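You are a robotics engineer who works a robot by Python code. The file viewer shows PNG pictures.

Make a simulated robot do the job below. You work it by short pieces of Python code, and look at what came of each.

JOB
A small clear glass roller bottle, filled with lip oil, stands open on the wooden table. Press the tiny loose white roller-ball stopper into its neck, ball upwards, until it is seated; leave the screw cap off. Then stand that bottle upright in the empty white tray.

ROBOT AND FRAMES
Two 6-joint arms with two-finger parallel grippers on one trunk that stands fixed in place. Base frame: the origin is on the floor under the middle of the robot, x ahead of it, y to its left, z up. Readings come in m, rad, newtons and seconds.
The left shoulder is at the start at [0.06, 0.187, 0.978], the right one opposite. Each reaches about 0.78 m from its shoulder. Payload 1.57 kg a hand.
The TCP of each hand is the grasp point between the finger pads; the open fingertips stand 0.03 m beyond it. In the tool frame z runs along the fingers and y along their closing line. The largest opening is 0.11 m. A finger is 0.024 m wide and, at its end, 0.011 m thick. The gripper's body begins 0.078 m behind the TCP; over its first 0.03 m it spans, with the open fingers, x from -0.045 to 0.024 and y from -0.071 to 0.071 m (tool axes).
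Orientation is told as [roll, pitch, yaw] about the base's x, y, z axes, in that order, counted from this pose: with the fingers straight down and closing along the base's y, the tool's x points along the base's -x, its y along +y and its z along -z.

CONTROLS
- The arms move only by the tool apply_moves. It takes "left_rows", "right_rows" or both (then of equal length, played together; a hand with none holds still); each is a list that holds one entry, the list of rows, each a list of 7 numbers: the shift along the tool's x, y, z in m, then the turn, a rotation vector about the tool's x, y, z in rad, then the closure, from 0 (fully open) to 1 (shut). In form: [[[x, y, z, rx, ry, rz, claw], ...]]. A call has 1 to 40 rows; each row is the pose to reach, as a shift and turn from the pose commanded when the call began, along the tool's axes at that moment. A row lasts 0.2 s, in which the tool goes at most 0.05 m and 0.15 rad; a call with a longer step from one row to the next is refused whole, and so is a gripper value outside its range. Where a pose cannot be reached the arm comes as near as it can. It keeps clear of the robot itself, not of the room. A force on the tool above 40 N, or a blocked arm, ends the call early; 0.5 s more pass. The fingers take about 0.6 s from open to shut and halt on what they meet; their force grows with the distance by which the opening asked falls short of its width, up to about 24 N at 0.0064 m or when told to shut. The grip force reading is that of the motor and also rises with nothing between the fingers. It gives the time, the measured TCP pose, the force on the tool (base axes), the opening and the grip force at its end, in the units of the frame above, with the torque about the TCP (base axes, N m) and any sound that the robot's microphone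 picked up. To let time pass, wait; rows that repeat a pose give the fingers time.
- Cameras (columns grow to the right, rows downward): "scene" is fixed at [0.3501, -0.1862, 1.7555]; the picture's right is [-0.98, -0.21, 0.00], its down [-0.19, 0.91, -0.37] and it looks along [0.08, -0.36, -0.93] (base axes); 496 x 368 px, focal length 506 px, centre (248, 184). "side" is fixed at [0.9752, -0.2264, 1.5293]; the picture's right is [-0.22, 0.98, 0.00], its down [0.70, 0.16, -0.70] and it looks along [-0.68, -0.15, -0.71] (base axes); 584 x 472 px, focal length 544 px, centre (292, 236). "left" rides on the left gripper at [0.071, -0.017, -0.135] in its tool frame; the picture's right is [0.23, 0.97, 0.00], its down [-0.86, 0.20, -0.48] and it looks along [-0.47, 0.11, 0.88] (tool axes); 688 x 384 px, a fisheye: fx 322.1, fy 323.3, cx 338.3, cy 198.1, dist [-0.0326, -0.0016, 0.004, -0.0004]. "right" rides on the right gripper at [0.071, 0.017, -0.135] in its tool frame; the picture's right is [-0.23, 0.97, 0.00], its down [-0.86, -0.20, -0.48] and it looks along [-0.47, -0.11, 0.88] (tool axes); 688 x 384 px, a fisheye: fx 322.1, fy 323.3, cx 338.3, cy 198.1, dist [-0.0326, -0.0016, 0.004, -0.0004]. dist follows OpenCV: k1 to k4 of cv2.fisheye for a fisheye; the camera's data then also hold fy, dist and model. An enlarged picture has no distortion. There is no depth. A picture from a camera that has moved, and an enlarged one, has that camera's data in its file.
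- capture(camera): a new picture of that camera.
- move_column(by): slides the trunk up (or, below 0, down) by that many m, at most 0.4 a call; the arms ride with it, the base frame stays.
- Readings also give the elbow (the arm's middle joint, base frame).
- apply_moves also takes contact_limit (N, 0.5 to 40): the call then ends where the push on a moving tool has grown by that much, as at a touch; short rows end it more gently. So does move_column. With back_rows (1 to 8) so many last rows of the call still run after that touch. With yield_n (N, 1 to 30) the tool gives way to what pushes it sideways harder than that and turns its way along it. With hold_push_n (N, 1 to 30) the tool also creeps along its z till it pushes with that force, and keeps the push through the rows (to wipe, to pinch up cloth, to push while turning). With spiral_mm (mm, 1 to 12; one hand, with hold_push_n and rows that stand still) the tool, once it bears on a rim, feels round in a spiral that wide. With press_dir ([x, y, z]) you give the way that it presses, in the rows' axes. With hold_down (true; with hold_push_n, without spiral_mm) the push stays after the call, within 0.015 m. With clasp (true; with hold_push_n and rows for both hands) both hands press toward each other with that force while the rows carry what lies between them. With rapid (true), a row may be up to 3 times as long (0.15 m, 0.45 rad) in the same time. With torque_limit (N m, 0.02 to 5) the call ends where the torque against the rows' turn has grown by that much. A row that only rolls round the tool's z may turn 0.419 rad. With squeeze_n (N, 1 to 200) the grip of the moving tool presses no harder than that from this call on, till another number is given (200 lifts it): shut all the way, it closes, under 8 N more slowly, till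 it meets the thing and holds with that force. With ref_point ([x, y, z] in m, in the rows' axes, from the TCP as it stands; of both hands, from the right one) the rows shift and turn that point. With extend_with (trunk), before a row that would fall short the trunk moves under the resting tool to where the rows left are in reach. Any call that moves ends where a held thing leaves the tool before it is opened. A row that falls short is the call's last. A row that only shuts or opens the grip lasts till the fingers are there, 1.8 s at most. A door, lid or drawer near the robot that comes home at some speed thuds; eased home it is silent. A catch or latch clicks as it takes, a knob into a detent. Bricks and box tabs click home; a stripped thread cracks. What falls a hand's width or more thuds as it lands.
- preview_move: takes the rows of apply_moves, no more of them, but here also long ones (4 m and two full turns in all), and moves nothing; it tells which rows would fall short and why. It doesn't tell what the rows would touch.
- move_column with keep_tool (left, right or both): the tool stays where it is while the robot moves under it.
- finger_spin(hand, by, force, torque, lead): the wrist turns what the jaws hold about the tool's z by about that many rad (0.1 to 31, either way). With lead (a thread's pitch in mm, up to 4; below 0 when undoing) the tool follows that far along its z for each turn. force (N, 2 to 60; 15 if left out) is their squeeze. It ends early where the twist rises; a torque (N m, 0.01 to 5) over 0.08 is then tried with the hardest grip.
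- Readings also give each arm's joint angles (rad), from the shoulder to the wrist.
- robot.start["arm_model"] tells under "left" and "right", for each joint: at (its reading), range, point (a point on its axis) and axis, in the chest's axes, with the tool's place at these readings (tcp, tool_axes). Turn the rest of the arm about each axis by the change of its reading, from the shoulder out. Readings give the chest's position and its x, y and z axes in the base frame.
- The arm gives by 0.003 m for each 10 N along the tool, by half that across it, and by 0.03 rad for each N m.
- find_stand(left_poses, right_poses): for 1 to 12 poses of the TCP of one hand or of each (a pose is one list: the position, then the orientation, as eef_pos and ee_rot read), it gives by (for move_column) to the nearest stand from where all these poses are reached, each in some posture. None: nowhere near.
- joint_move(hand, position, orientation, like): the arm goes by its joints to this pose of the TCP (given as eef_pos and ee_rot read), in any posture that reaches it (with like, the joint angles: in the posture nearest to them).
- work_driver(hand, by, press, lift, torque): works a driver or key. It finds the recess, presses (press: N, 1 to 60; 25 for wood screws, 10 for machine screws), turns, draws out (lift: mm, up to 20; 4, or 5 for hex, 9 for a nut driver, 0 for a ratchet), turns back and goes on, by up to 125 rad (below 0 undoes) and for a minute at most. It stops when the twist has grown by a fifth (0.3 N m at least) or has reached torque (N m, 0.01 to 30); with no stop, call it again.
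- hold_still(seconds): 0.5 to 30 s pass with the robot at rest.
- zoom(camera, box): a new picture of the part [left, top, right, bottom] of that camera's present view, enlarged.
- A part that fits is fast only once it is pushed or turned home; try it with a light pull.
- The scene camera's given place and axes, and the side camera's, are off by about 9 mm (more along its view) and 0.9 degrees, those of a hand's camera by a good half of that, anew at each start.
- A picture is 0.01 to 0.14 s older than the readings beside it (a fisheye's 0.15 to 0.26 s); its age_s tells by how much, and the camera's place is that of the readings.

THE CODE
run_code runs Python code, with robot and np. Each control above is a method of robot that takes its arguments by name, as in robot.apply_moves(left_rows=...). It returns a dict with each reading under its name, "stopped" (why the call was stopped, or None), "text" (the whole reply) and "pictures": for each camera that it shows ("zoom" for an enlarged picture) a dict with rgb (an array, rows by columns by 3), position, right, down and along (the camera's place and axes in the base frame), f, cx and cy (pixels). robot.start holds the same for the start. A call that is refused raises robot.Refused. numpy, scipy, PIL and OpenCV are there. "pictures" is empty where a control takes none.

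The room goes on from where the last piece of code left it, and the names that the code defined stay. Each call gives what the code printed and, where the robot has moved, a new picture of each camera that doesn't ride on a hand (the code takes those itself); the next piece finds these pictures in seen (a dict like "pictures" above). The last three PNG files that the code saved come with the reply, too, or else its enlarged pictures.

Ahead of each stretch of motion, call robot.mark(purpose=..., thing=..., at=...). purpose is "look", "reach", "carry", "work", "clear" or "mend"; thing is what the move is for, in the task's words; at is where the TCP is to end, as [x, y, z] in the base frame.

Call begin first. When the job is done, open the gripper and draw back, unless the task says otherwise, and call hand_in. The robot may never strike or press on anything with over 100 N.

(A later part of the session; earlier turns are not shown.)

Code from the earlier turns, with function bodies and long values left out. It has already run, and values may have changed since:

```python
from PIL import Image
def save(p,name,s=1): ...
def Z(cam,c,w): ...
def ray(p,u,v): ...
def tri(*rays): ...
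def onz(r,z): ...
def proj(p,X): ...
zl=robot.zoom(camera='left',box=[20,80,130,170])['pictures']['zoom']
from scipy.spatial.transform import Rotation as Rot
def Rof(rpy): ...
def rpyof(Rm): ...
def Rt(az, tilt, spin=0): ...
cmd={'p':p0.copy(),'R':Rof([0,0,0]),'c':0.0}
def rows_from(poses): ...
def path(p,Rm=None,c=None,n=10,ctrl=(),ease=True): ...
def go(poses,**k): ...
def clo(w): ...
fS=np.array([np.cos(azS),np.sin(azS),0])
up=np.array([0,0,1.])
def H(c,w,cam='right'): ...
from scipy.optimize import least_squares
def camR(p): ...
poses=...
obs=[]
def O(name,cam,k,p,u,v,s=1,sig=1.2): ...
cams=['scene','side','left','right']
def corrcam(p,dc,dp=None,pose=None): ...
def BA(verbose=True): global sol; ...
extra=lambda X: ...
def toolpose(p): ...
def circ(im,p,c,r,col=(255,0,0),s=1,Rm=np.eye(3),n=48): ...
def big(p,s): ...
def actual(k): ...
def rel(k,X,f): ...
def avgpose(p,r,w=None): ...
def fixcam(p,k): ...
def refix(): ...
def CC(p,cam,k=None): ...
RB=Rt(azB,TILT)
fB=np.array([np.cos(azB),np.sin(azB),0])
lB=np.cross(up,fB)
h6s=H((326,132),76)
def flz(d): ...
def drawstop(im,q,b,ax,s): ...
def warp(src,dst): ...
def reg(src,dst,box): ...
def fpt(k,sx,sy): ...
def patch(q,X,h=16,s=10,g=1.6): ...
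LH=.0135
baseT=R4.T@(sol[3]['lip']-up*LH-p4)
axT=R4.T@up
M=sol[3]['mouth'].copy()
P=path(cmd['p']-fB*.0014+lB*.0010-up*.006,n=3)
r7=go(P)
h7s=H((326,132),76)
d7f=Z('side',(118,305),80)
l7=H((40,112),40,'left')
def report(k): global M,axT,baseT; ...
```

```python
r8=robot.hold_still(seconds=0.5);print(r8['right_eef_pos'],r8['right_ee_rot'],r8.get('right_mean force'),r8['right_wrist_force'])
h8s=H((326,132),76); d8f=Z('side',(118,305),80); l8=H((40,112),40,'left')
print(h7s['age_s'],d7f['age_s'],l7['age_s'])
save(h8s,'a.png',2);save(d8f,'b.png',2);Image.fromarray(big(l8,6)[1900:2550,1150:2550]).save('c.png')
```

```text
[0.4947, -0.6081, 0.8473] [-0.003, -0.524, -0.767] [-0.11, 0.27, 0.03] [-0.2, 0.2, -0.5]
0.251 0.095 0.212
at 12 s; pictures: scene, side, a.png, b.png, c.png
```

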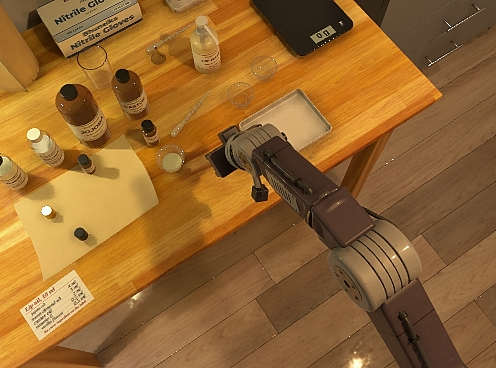

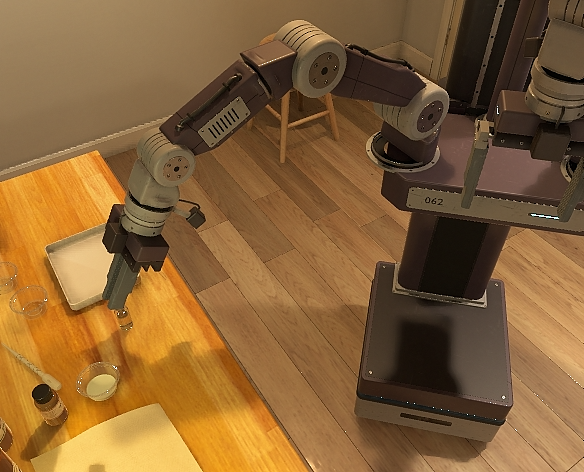

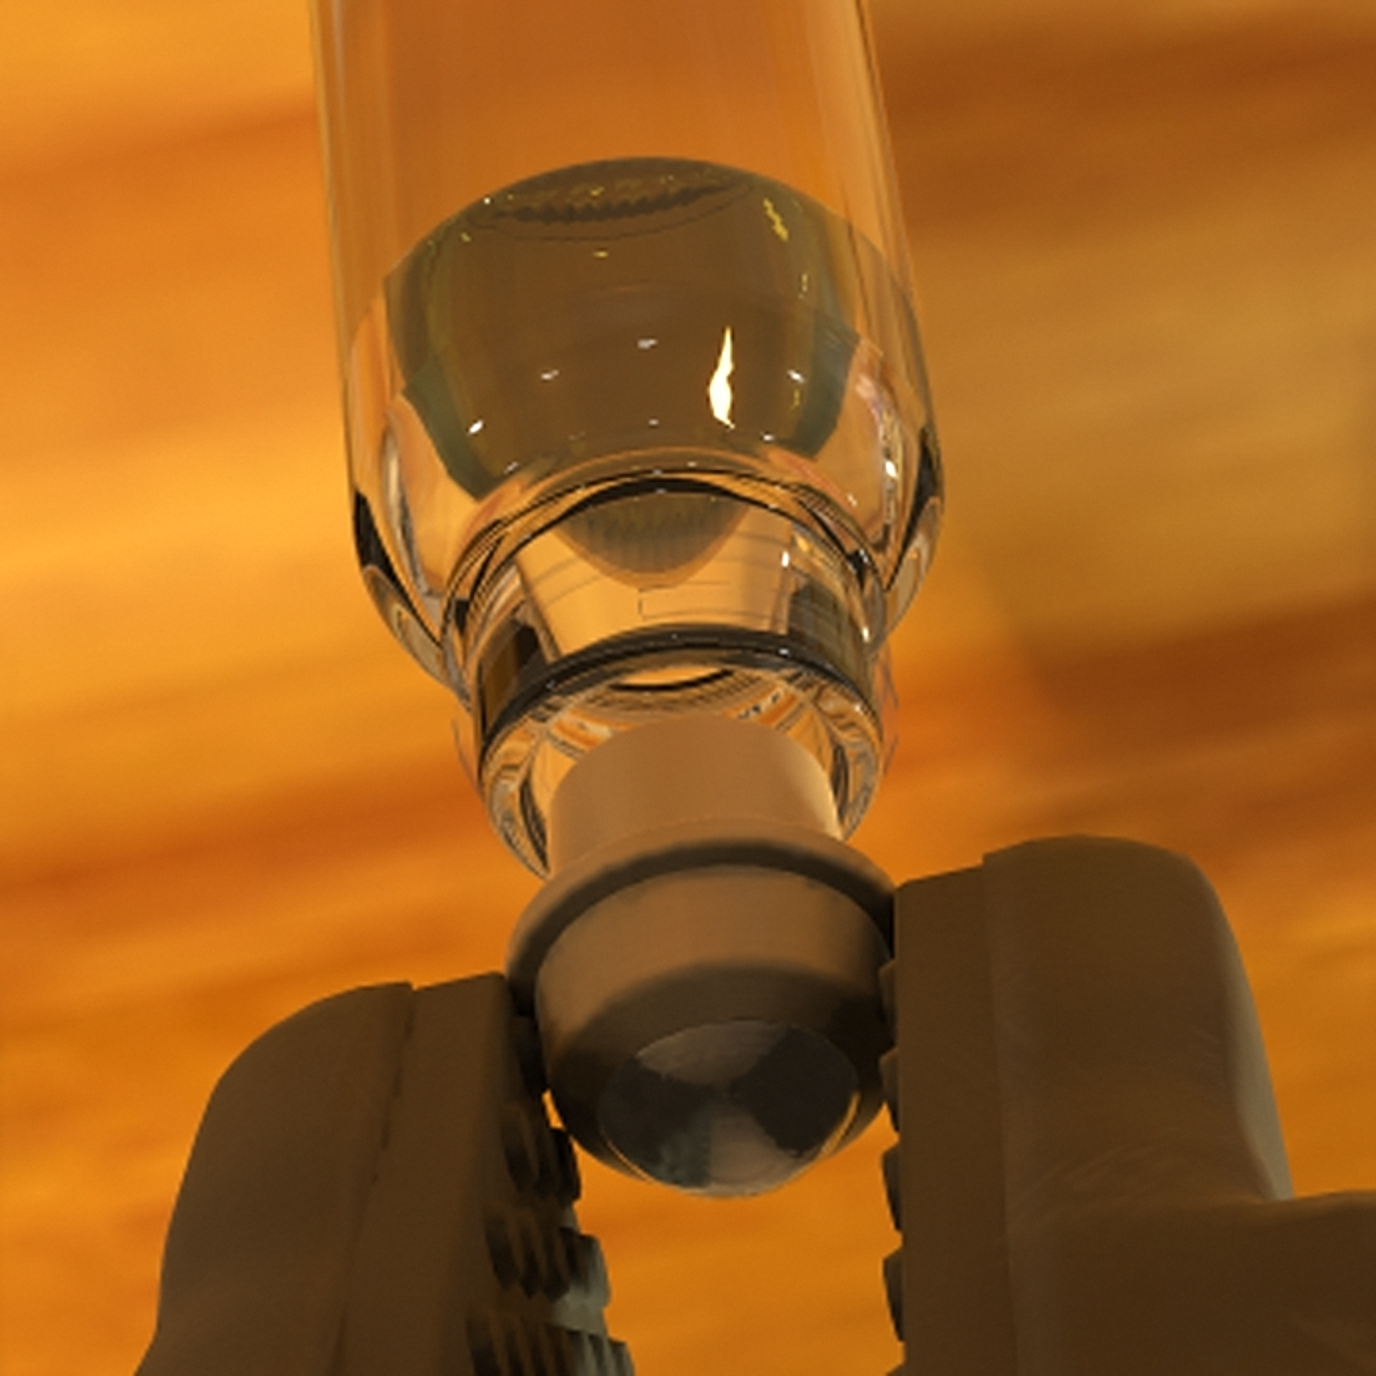

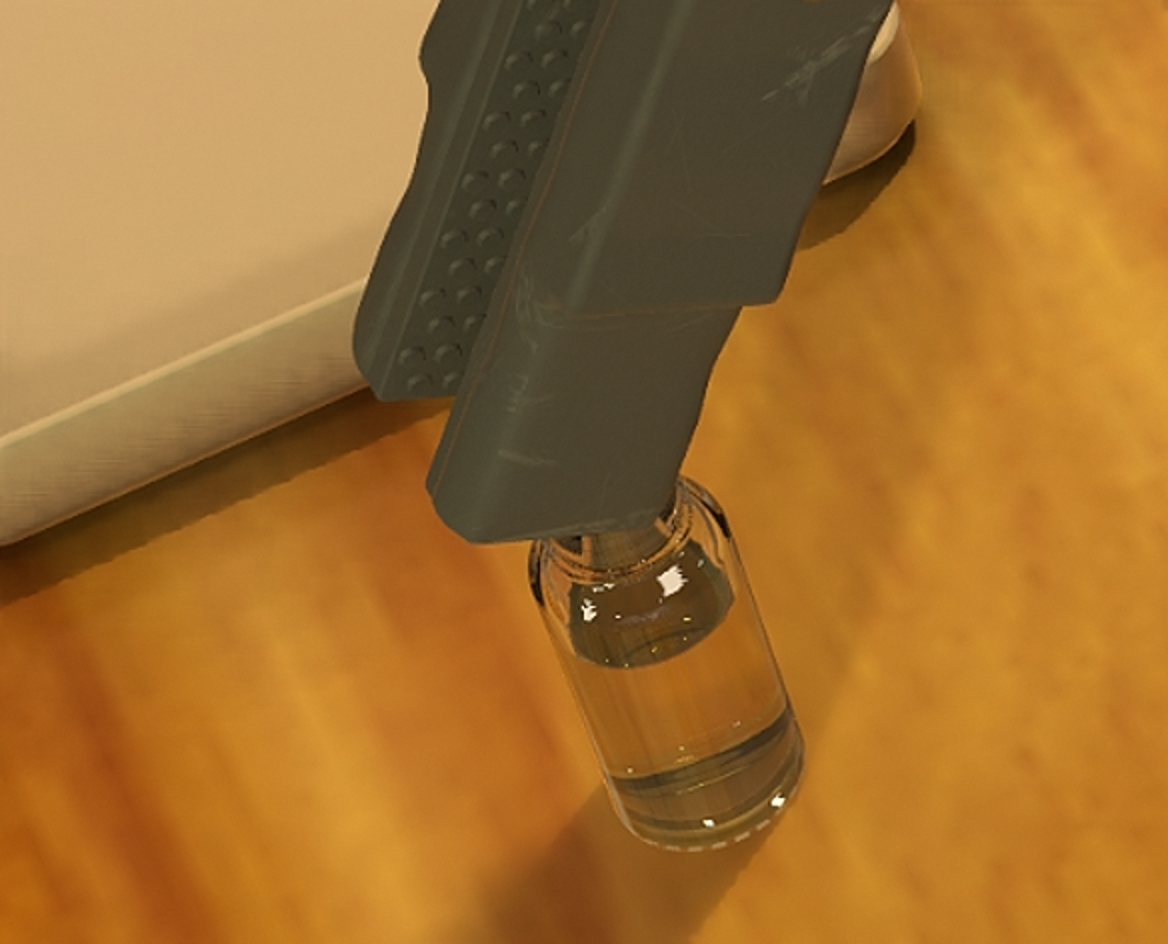

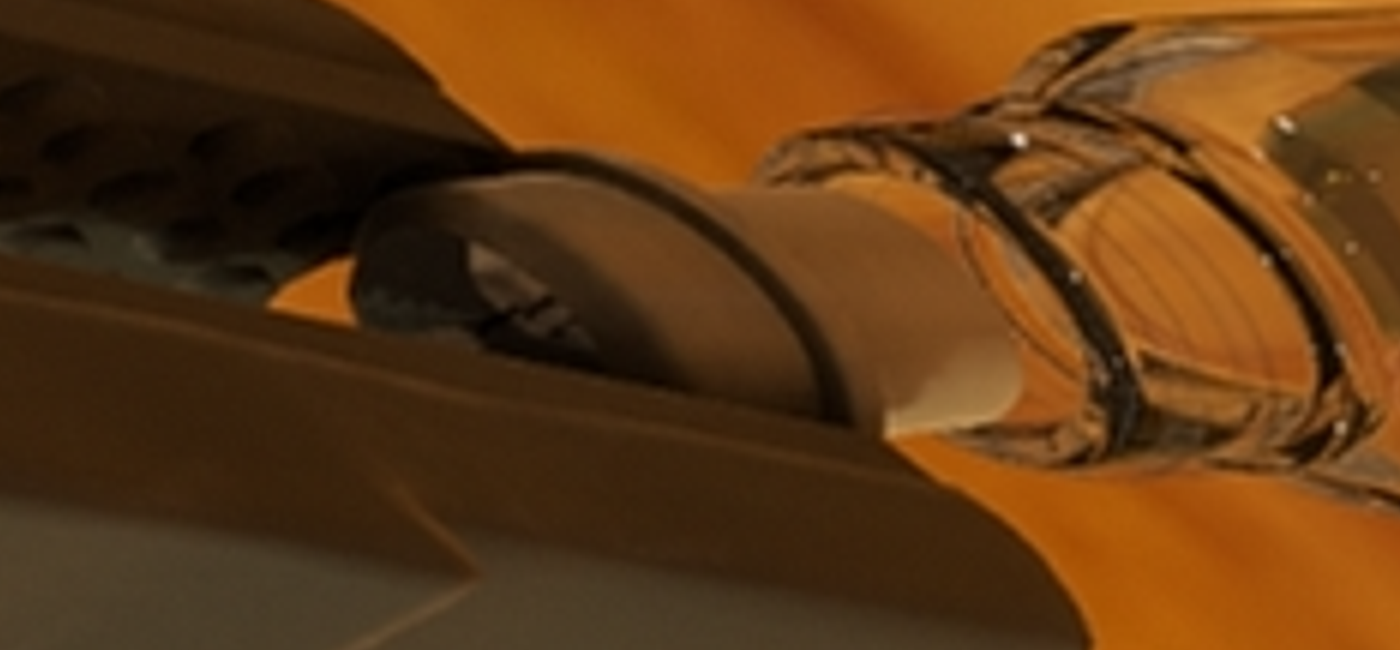

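```python
obs[:]=[o for o in obs if not (o[2]==7 or (isinstance(o[0],tuple) and o[0][0]==7))]
del poses[7],poses[5]
new=[]
for o in obs:
    if o[1]=='right' and o[2] in(1,2,3,6):
        k=o[2]+100;poses[k]=poses[o[2]]
        o=((k,)+o[0][1:] if isinstance(o[0],tuple) else o[0],o[1],k)+o[3:]
    new.append(o)
obs[:]=new
poses[8]=avgpose(h8s,r8,.0128)
O('mouth','right',8,h8s,681,765,2,sig=1.5);O((8,1,-1),'right',8,h8s,502,972,2);O((8,1,1),'right',8,h8s,896,886,2)
O((8,-1,-1),'side',None,d8f,380,400,2);O((8,-1,1),'side',None,d8f,425,486,2)
def BA(verbose=True):
    global sol
    names=sorted({o[0] for o in obs if isinstance(o[0],str)}); pk=list(poses)
    X0=[tri(*[ray(o[3],o[4],o[5]) for o in obs if o[0]==n])[0] for n in names]
    x0=np.concatenate([np.zeros(24+6*len(pk)),[.012,.0007,.03],np.ravel(X0)])
    def un(x):
        i=24+6*len(pk)
        return dict(zip(cams,x[:24].reshape(4,6))),dict(zip(pk,x[24:i].reshape(-1,6))),x[i:i+3],dict(zip(names,x[i+3:].reshape(-1,3)))
    def res(x):
        C,Pp,fg,X=un(x);r=[]
        for n,cam,k,p,u,v,sig in obs:
            q=corrcam(p,C[cam],Pp.get(k),poses.get(k))
            if isinstance(n,str): Y=X[n]
            else:
                pp,RR,w=poses[n[0]];d=Pp[n[0]]
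                Y=pp+d[:3]+Rot.from_rotvec(d[3:]).as_matrix()@RR@[n[1]*fg[0],n[2]*(w/2+fg[1]),fg[2]]
            r+=list((proj(q,Y)-[u,v])/sig)
        for c in cams: r+=list(C[c]/(np.array([.006,.006,.009,.01,.01,.01])*(1 if c in('scene','side') else .55)))
        for k in pk: r+=list(Pp[k]/np.array([.0015 if (k!='L' and k>100) else .0006]*3+[.002]*3))
        r+=list((fg-[.012,.0007,.03])/[.0005,.0005,.0004])
        r+=[(X[a][2]-X['c1'][2])/.0003 for a in('c2','c3','c4')]+[(X[a][2]-X['d1'][2])/.0003 for a in('d2','d3','d4')]
        return np.array(r)
    s=least_squares(res,x0,x_scale=.001);sol=un(s.x);print('cost',s.cost)
    for o,r in zip(obs,s.fun[:2*len(obs)].reshape(-1,2)):
        if np.abs(r).max()>1.3: print(o[:3],r)
    print(sol[2],{n:sol[3][n] for n in('lip','mouth','c1','pap1')})
refix();BA();report(8);print(rel(4,sol[3]['lip'],fS))
p8,R8=actual(8);b8=p8+R8@baseT
q=dict(l8);q.update({k:zl[k] for k in('position','right','down','along')});q=CC(q,'left','L');im=big(q,6);drawstop(im,q,b8,R8@axT,6);circ(im,q,M,.0075,(0,255,255),6);circ(im,q,M,.0056,(0,255,255),6);Image.fromarray(im[1900:2550,1150:2550]).save('b.png')
q=CC(h8s,'right',8);im=big(q,2);drawstop(im,q,b8,R8@axT,2);circ(im,q,M,.0075,(0,255,255),2);circ(im,q,M,.0056,(0,255,255),2);Image.fromarray(im[300:1250,350:1050]).save('a.png')
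```

```text
cost 27.319649894545346
((4, -1, -1), 'side', None) [-1.4081  0.1455]
[0.0116 0.0007 0.0302] {'lip': array([ 0.5592, -0.4599,  0.7632]), 'mouth': array([ 0.4993, -0.6128,  0.8059]), 'c1': array([ 0.758 , -0.3321,  0.7496]), 'pap1': array([ 0.6238, -0.5046,  0.7498])}
base-mouth [-0.3848  0.2165  2.6414] axis [ -1.4534   1.2031 999.9982] cmd-actual [ 1.3557 -0.1854 -0.3049]
(array([ 0.558 , -0.4593,  0.7563]), array([0.0013, 0.0001, 0.0069]))
at 12 s; pictures: b.png, a.png
```

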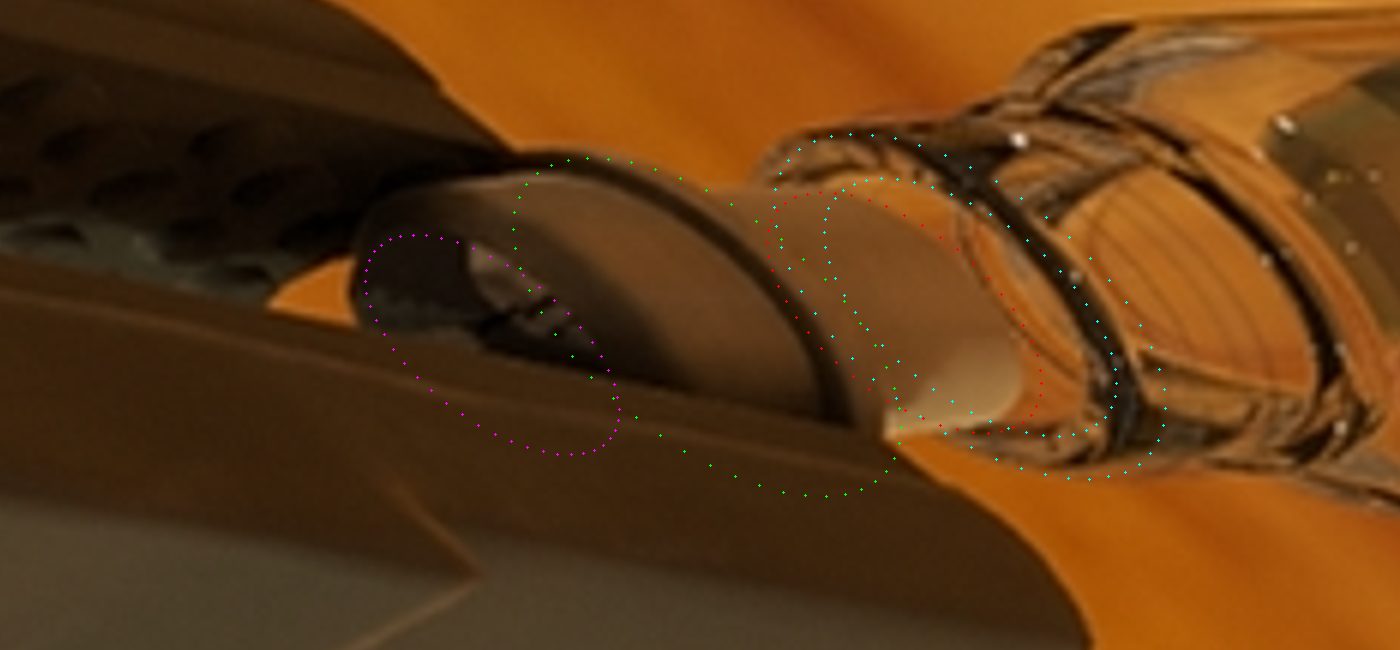

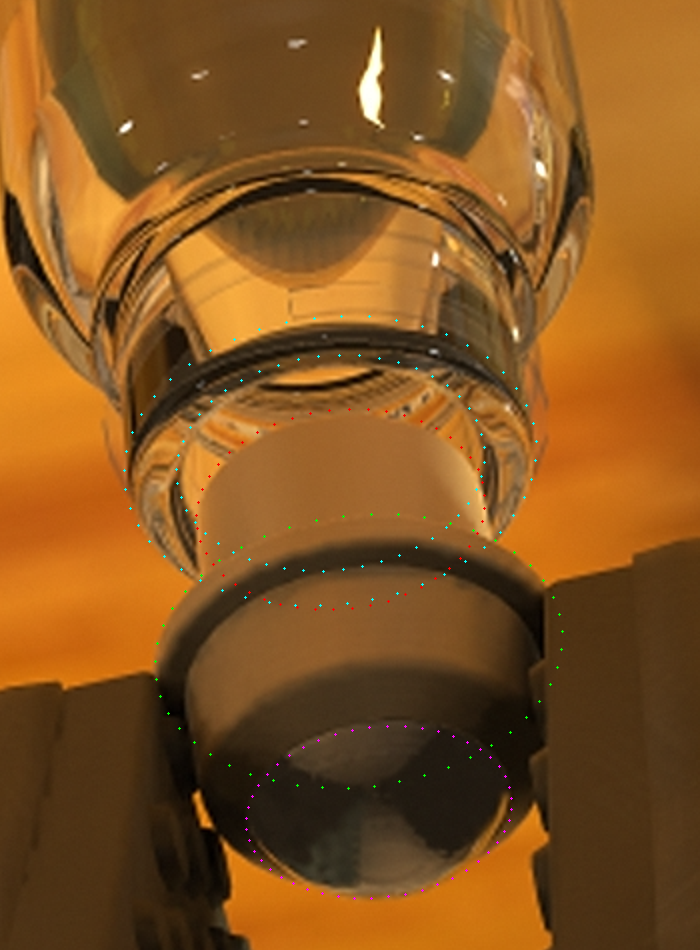

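```python
robot.mark(purpose='work',thing='white roller-ball stopper',at=[float(a) for a in cmd['p']-up*.0095])
c8=cmd['p'].copy(); d=fB*.0003-lB*.0002
P=[(c8+d-up*z,RB,1) for z in (.0005,.0015,.0025,.0035,.0045,.0055,.0065,.0075,.0085,.0095,.0095,.0095)]
r9=go(P,contact_limit=3)
def look():
    h=H((326,132),76); d=Z('side',(118,305),80); l=H((40,112),40,'left')
    save(h,'a.png',2);save(d,'b.png',2);Image.fromarray(big(l,4)[1150:1800,850:2650]).save('c.png');return h,d,l
h9s,d9f,l9=look()
```

```text
stopped stopped in row 10 (right hand): the force on the tool changed by as much as was asked; the commanded pose now lies on the row's line, as far along as the tool got
cmd [ 0.4956 -0.6095  0.8374] [ 0.     -0.5236 -0.7679]
time_s: 14.3
right_eef_pos: [0.4941, -0.6074, 0.8394]
right_ee_rot: [0.001, -0.526, -0.766]
right_wrist_force: [0.7, 0.6, 0.8]
right_ft_torque: [0.02, -0.02, 0.03]
right_width: 0.0124
right_grip_force: 15.6
right_joint angles: [0.77, 0.88, 0.0, 1.157, 0.002, 0.579, -0.003]
right_elbow: [0.2322, -0.3544, 1.1387]
right joints allow a turn about the tool's z of: [2.967, -2.967]
trunk travel left (down, up): [-0.506, 0.484]
chest position: [0.0007, -0.0015, 0.9778]
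stopped in row 10 (right hand): the force on the tool changed by as much as was asked; the commanded pose now lies on the row's line, as far along as the tool got
at 14 s; pictures: scene, side, a.png, b.png, c.png
```

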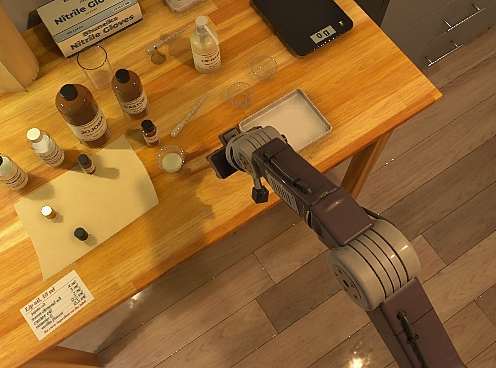

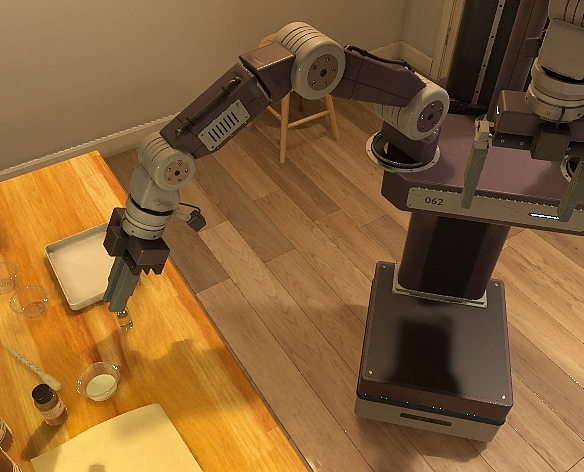

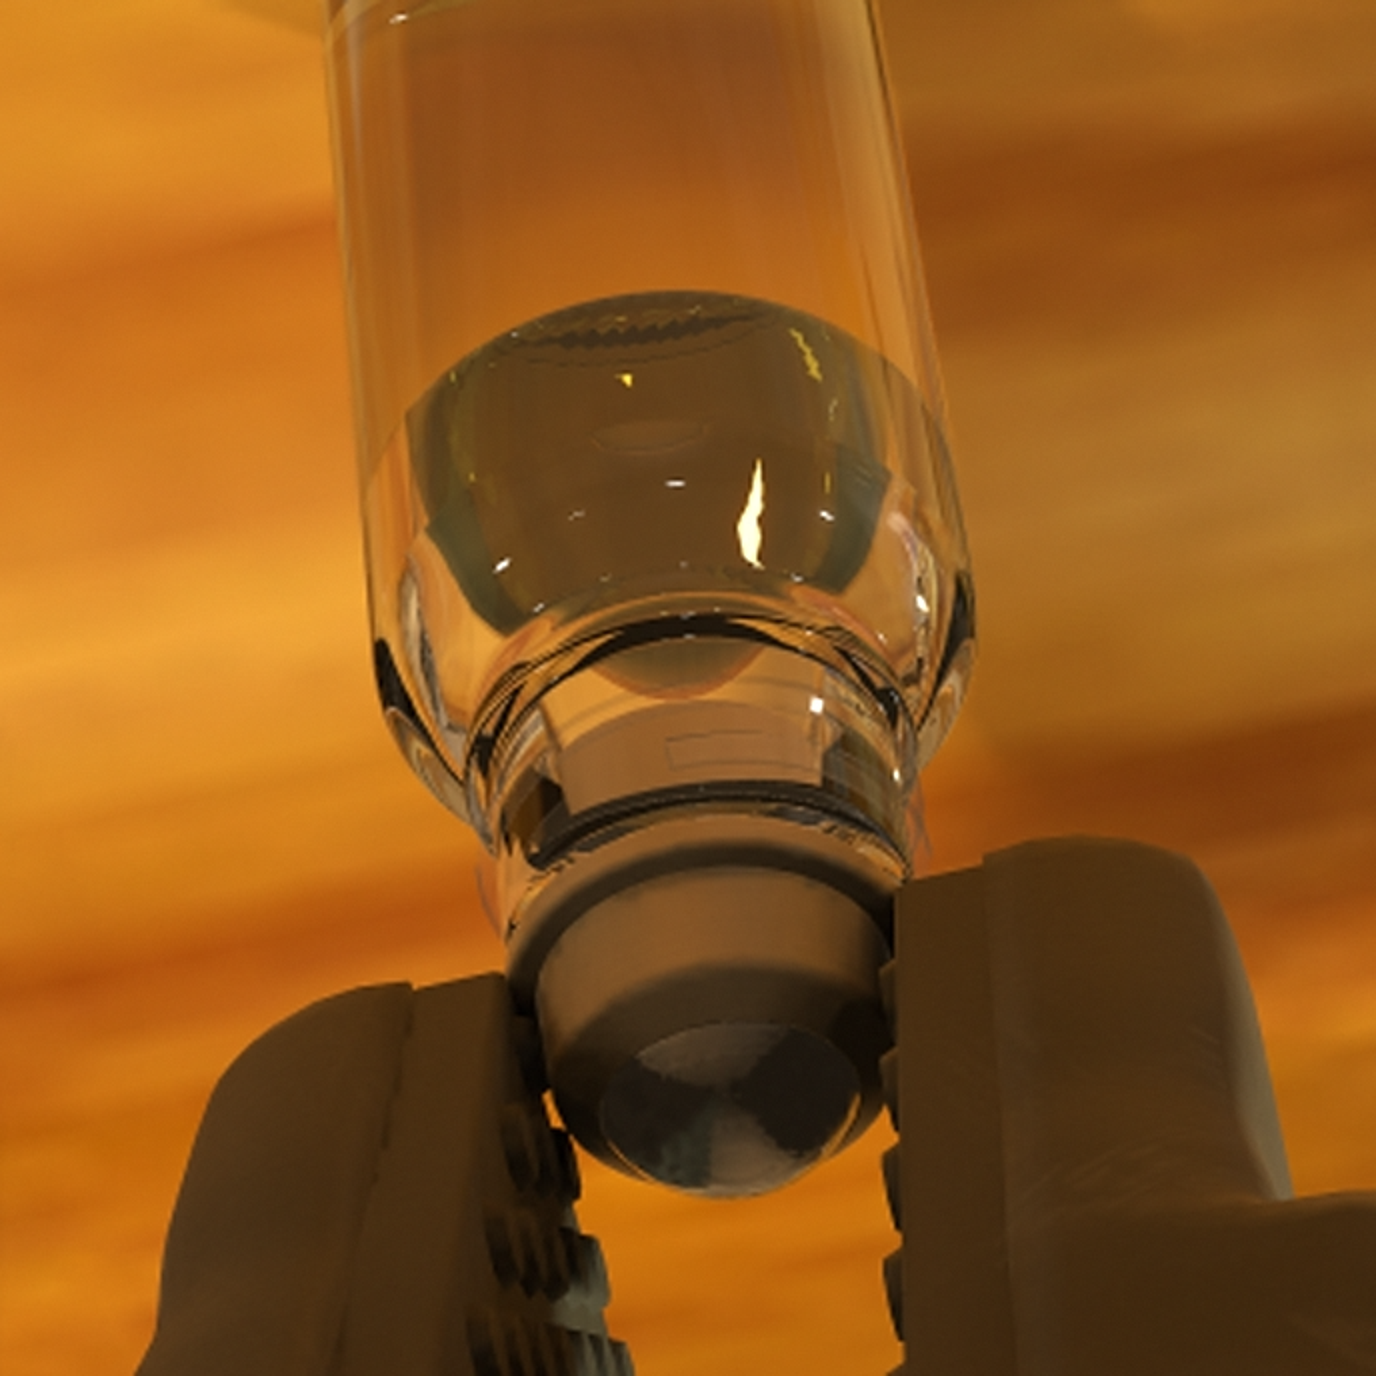

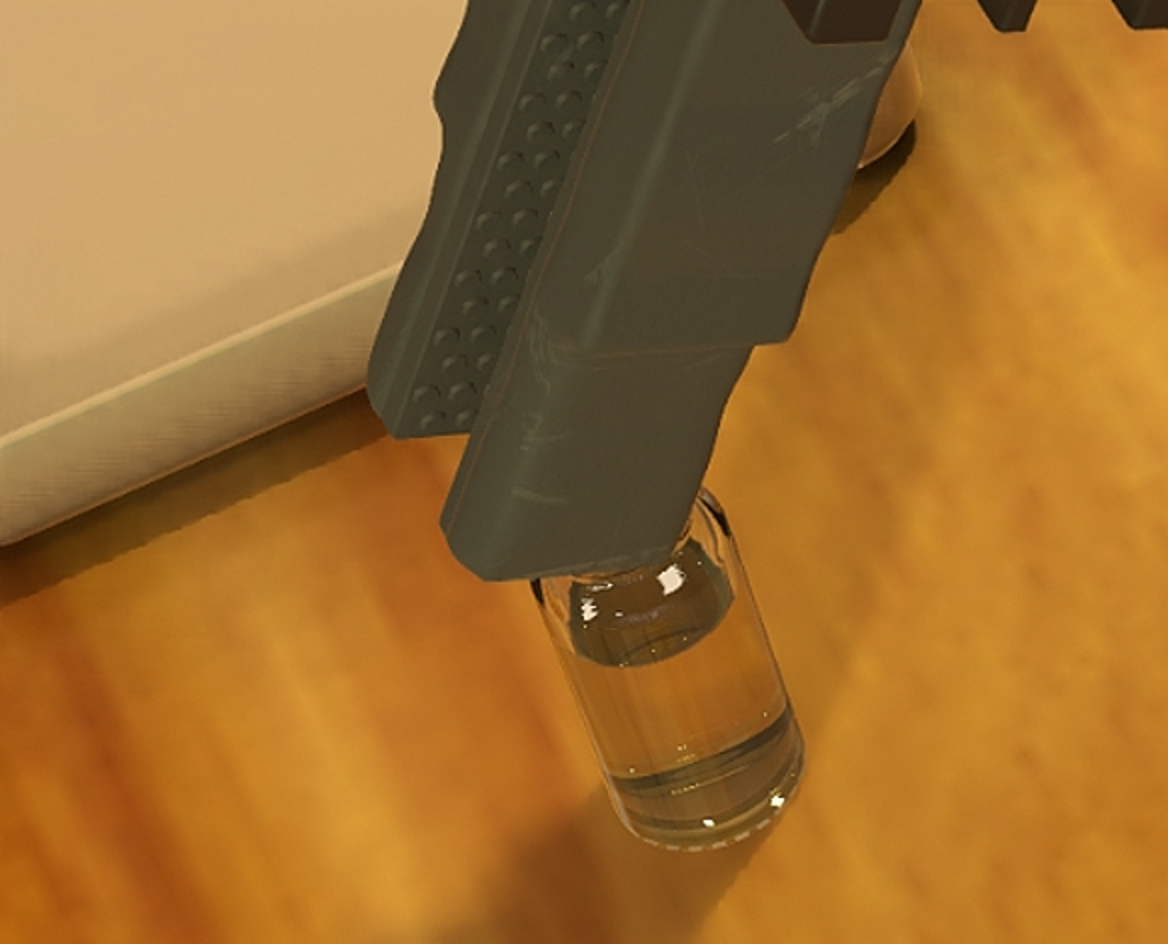

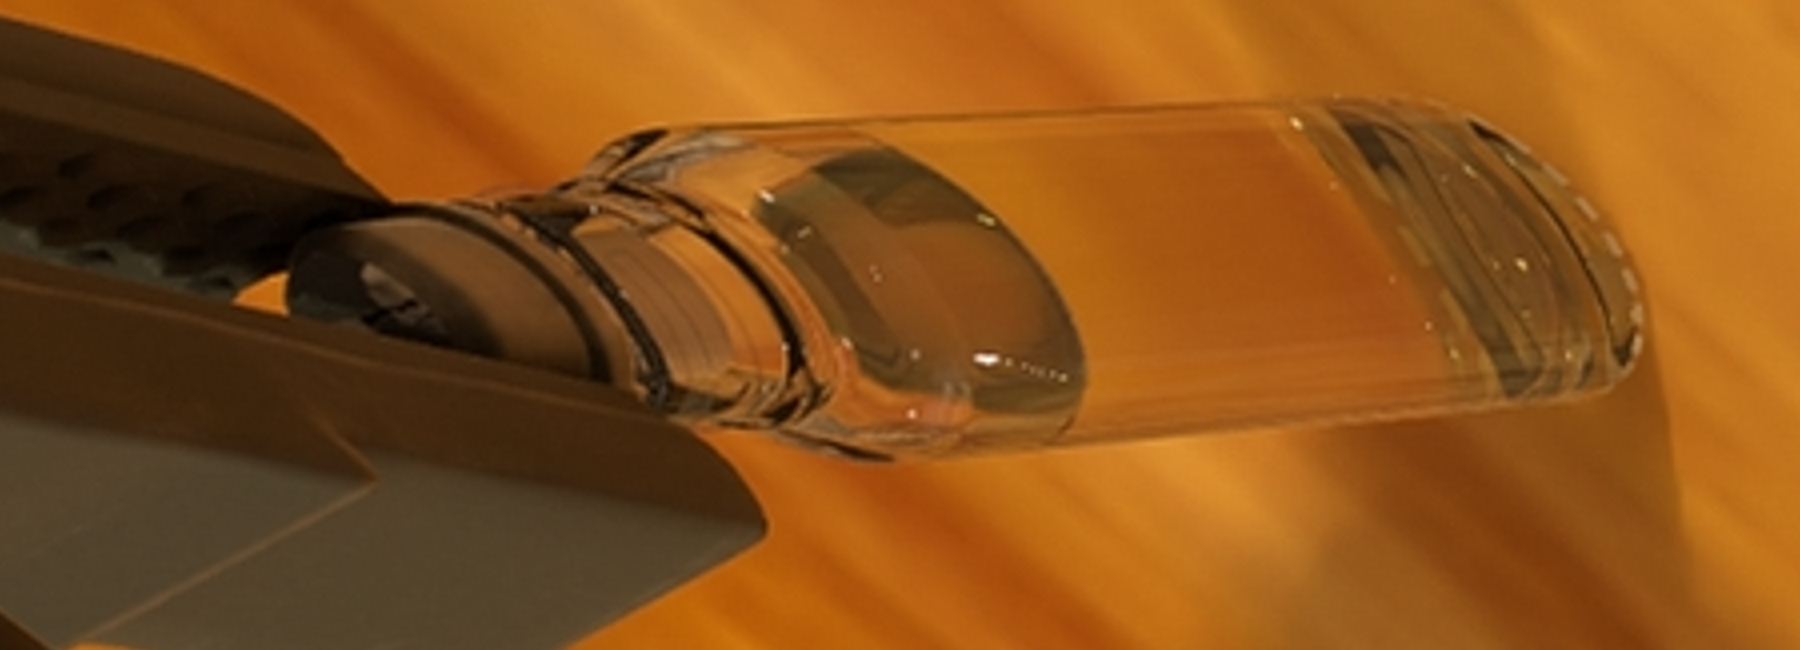

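```python
cmd['p']=c8+d-up*.0079; c9=cmd['p'].copy()
P=[(c9+fB*z*.12-up*z,RB,1) for z in (.001,.002,.003,.004,.004,.004,.004)]
r10=go(P,contact_limit=20,squeeze_n=24)
h10s,d10f,l10=look()
```

```text
stopped None
cmd [ 0.4959 -0.6098  0.835 ] [ 0.     -0.5236 -0.7679]
time_s: 15.8
right_eef_pos: [0.4941, -0.6074, 0.839]
right_ee_rot: [-0.002, -0.532, -0.766]
right_wrist_force: [-1.2, 0.4, 8.5]
right_mean force: [-0.19, 0.5, 7.53]
right_ft_torque: [-0.04, -0.04, 0.03]
right_width: 0.0124
right_grip_force: 15.8
right_joint angles: [0.77, 0.881, 0.0, 1.161, 0.002, 0.569, -0.005]
right_elbow: [0.2342, -0.3567, 1.1335]
right joints allow a turn about the tool's z of: [2.967, -2.967]
trunk travel left (down, up): [-0.506, 0.484]
chest position: [0.0003, -0.0006, 0.978]
at 16 s; pictures: scene, side, a.png, b.png, c.png
```

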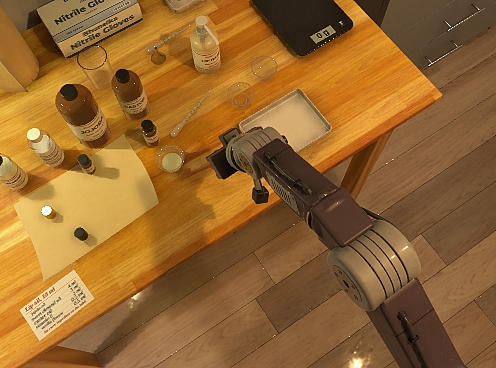

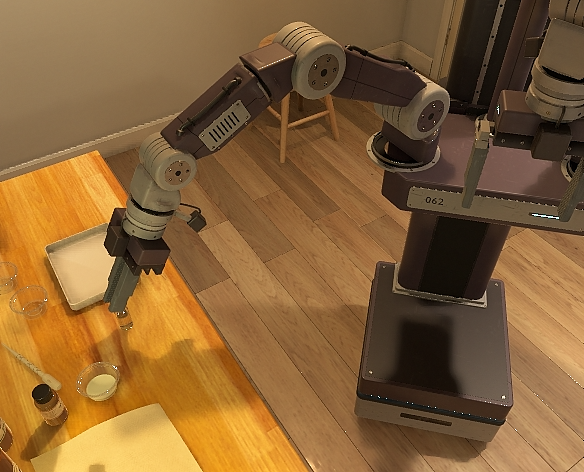

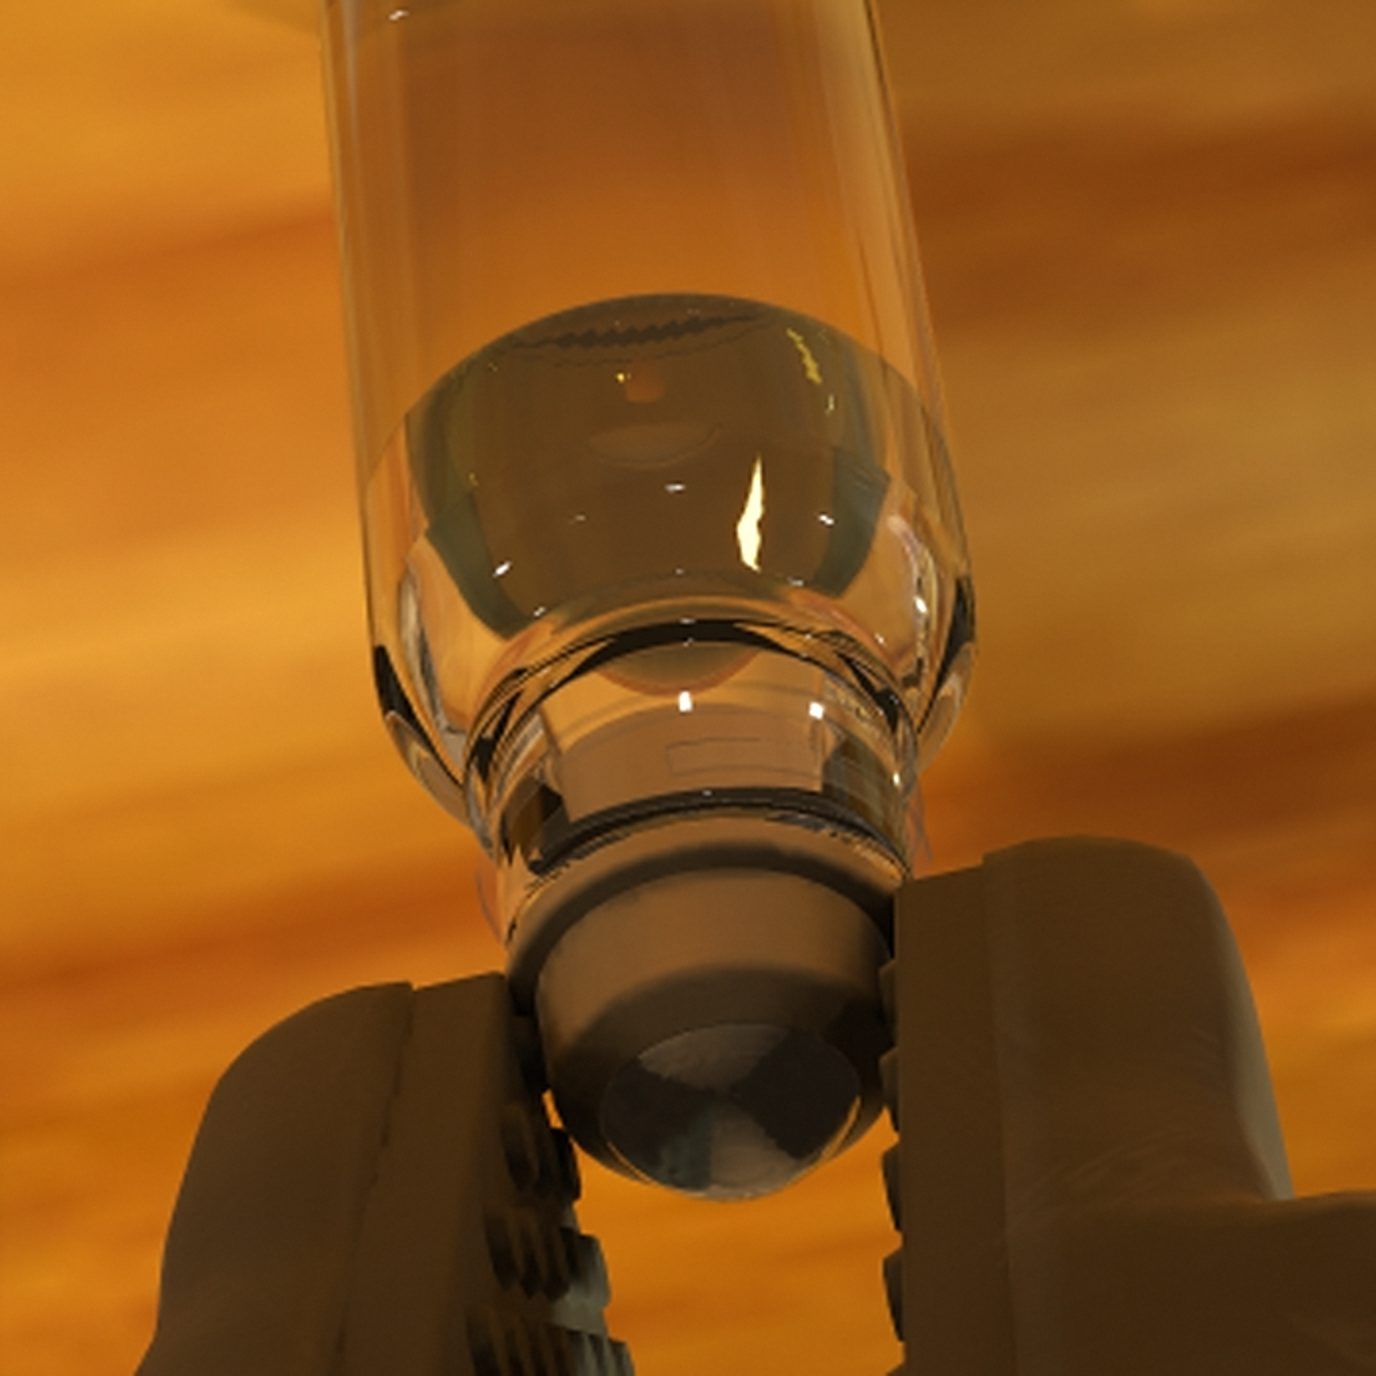

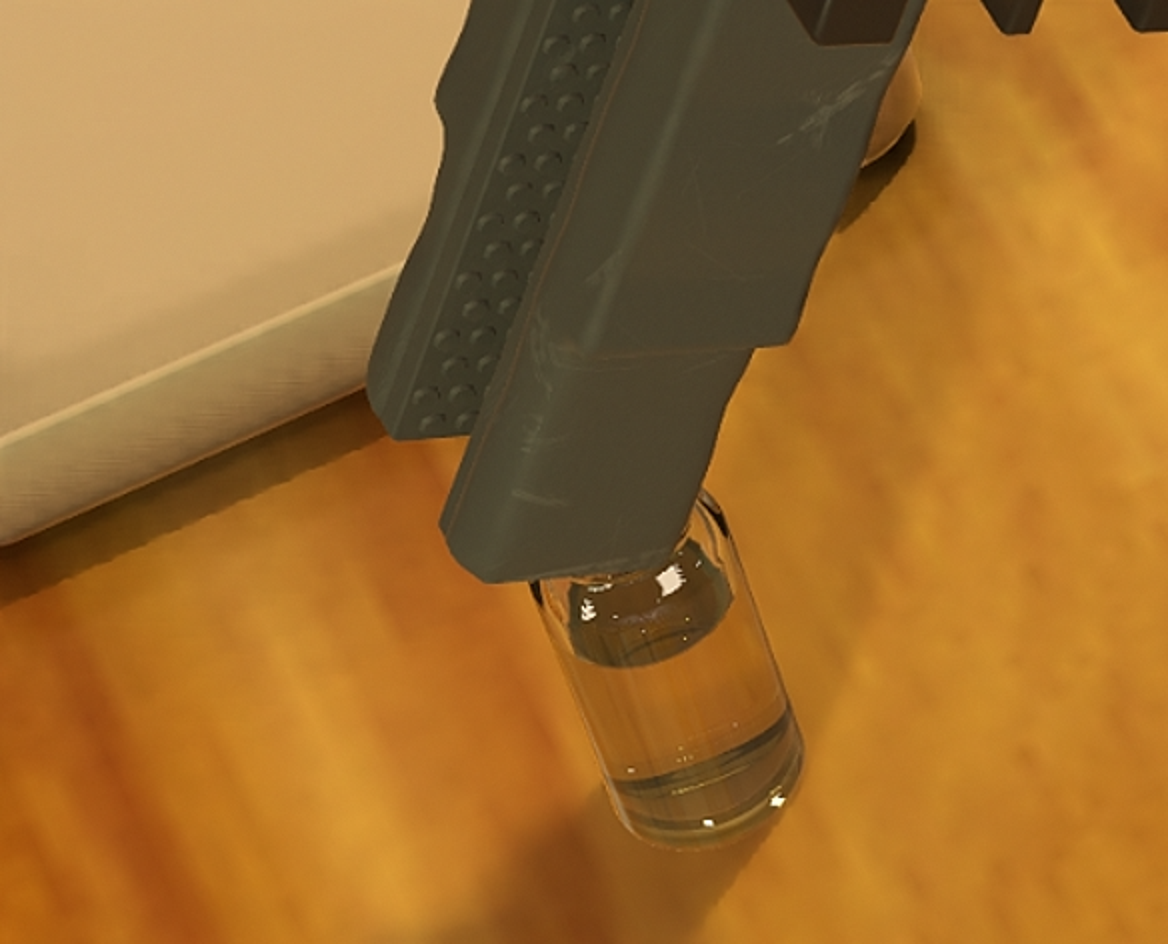

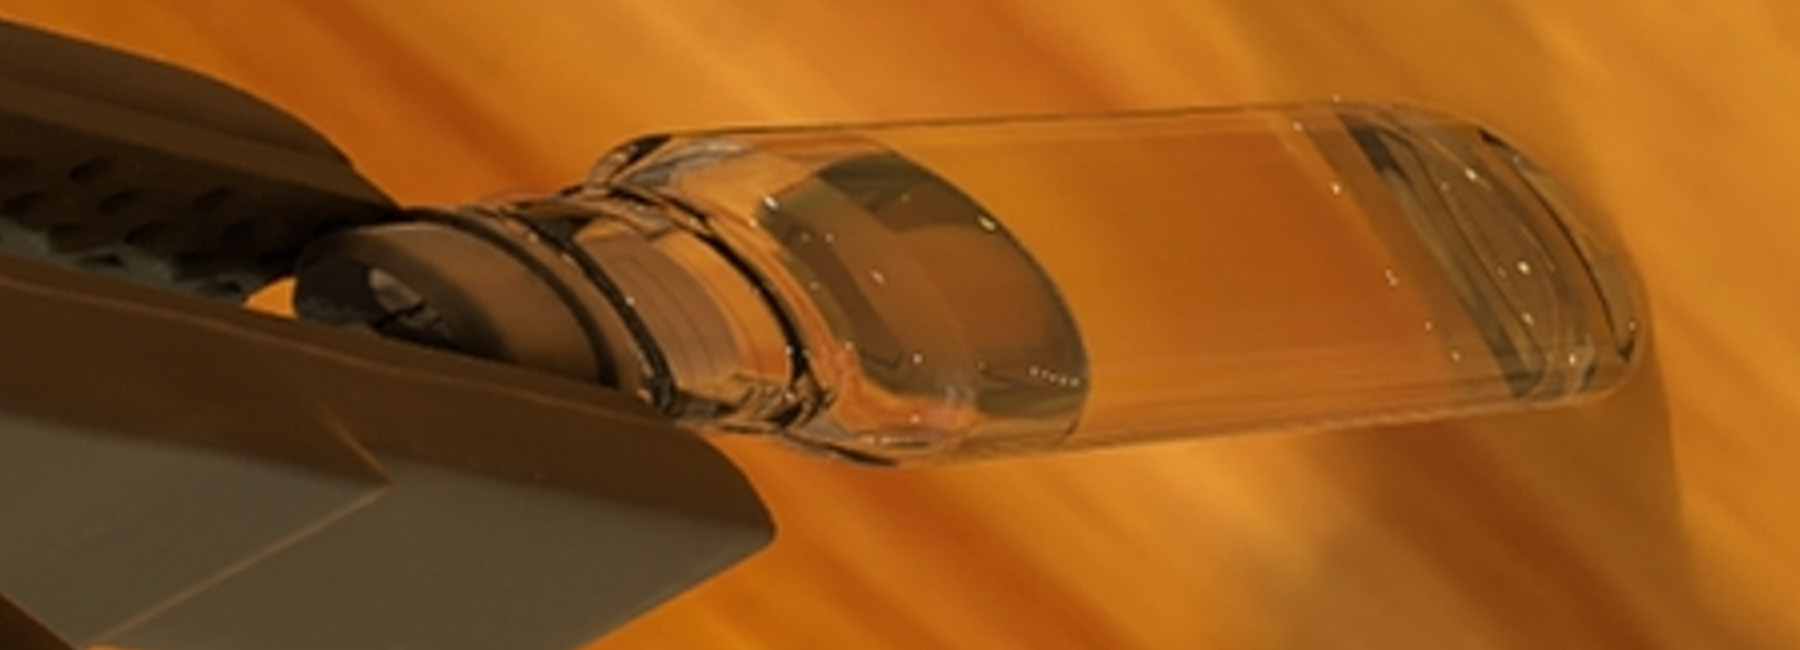

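```python
P=[(c9+fB*z*.11-up*z,RB,1) for z in (.005,.006,.007,.008,.009,.009,.009,.009)]
r11=go(P,contact_limit=20)
h11s,d11f,l11=look()
```

```text
stopped None
cmd [ 0.4963 -0.6102  0.83  ] [ 0.     -0.5236 -0.7679]
time_s: 17.6
right_eef_pos: [0.4962, -0.6087, 0.8395]
right_ee_rot: [-0.001, -0.539, -0.766]
right_wrist_force: [-0.4, 0.9, 13.7]
right_mean force: [-0.5, 0.63, 13.58]
right_ft_torque: [-0.02, -0.06, 0.0]
right_width: 0.0124
right_grip_force: 16.1
right_joint angles: [0.77, 0.885, 0.0, 1.161, 0.002, 0.559, -0.005]
right_elbow: [0.2348, -0.3579, 1.1323]
right joints allow a turn about the tool's z of: [2.967, -2.967]
trunk travel left (down, up): [-0.506, 0.484]
chest position: [0.0003, -0.0013, 0.977]
at 18 s; pictures: scene, side, a.png, b.png, c.png
```

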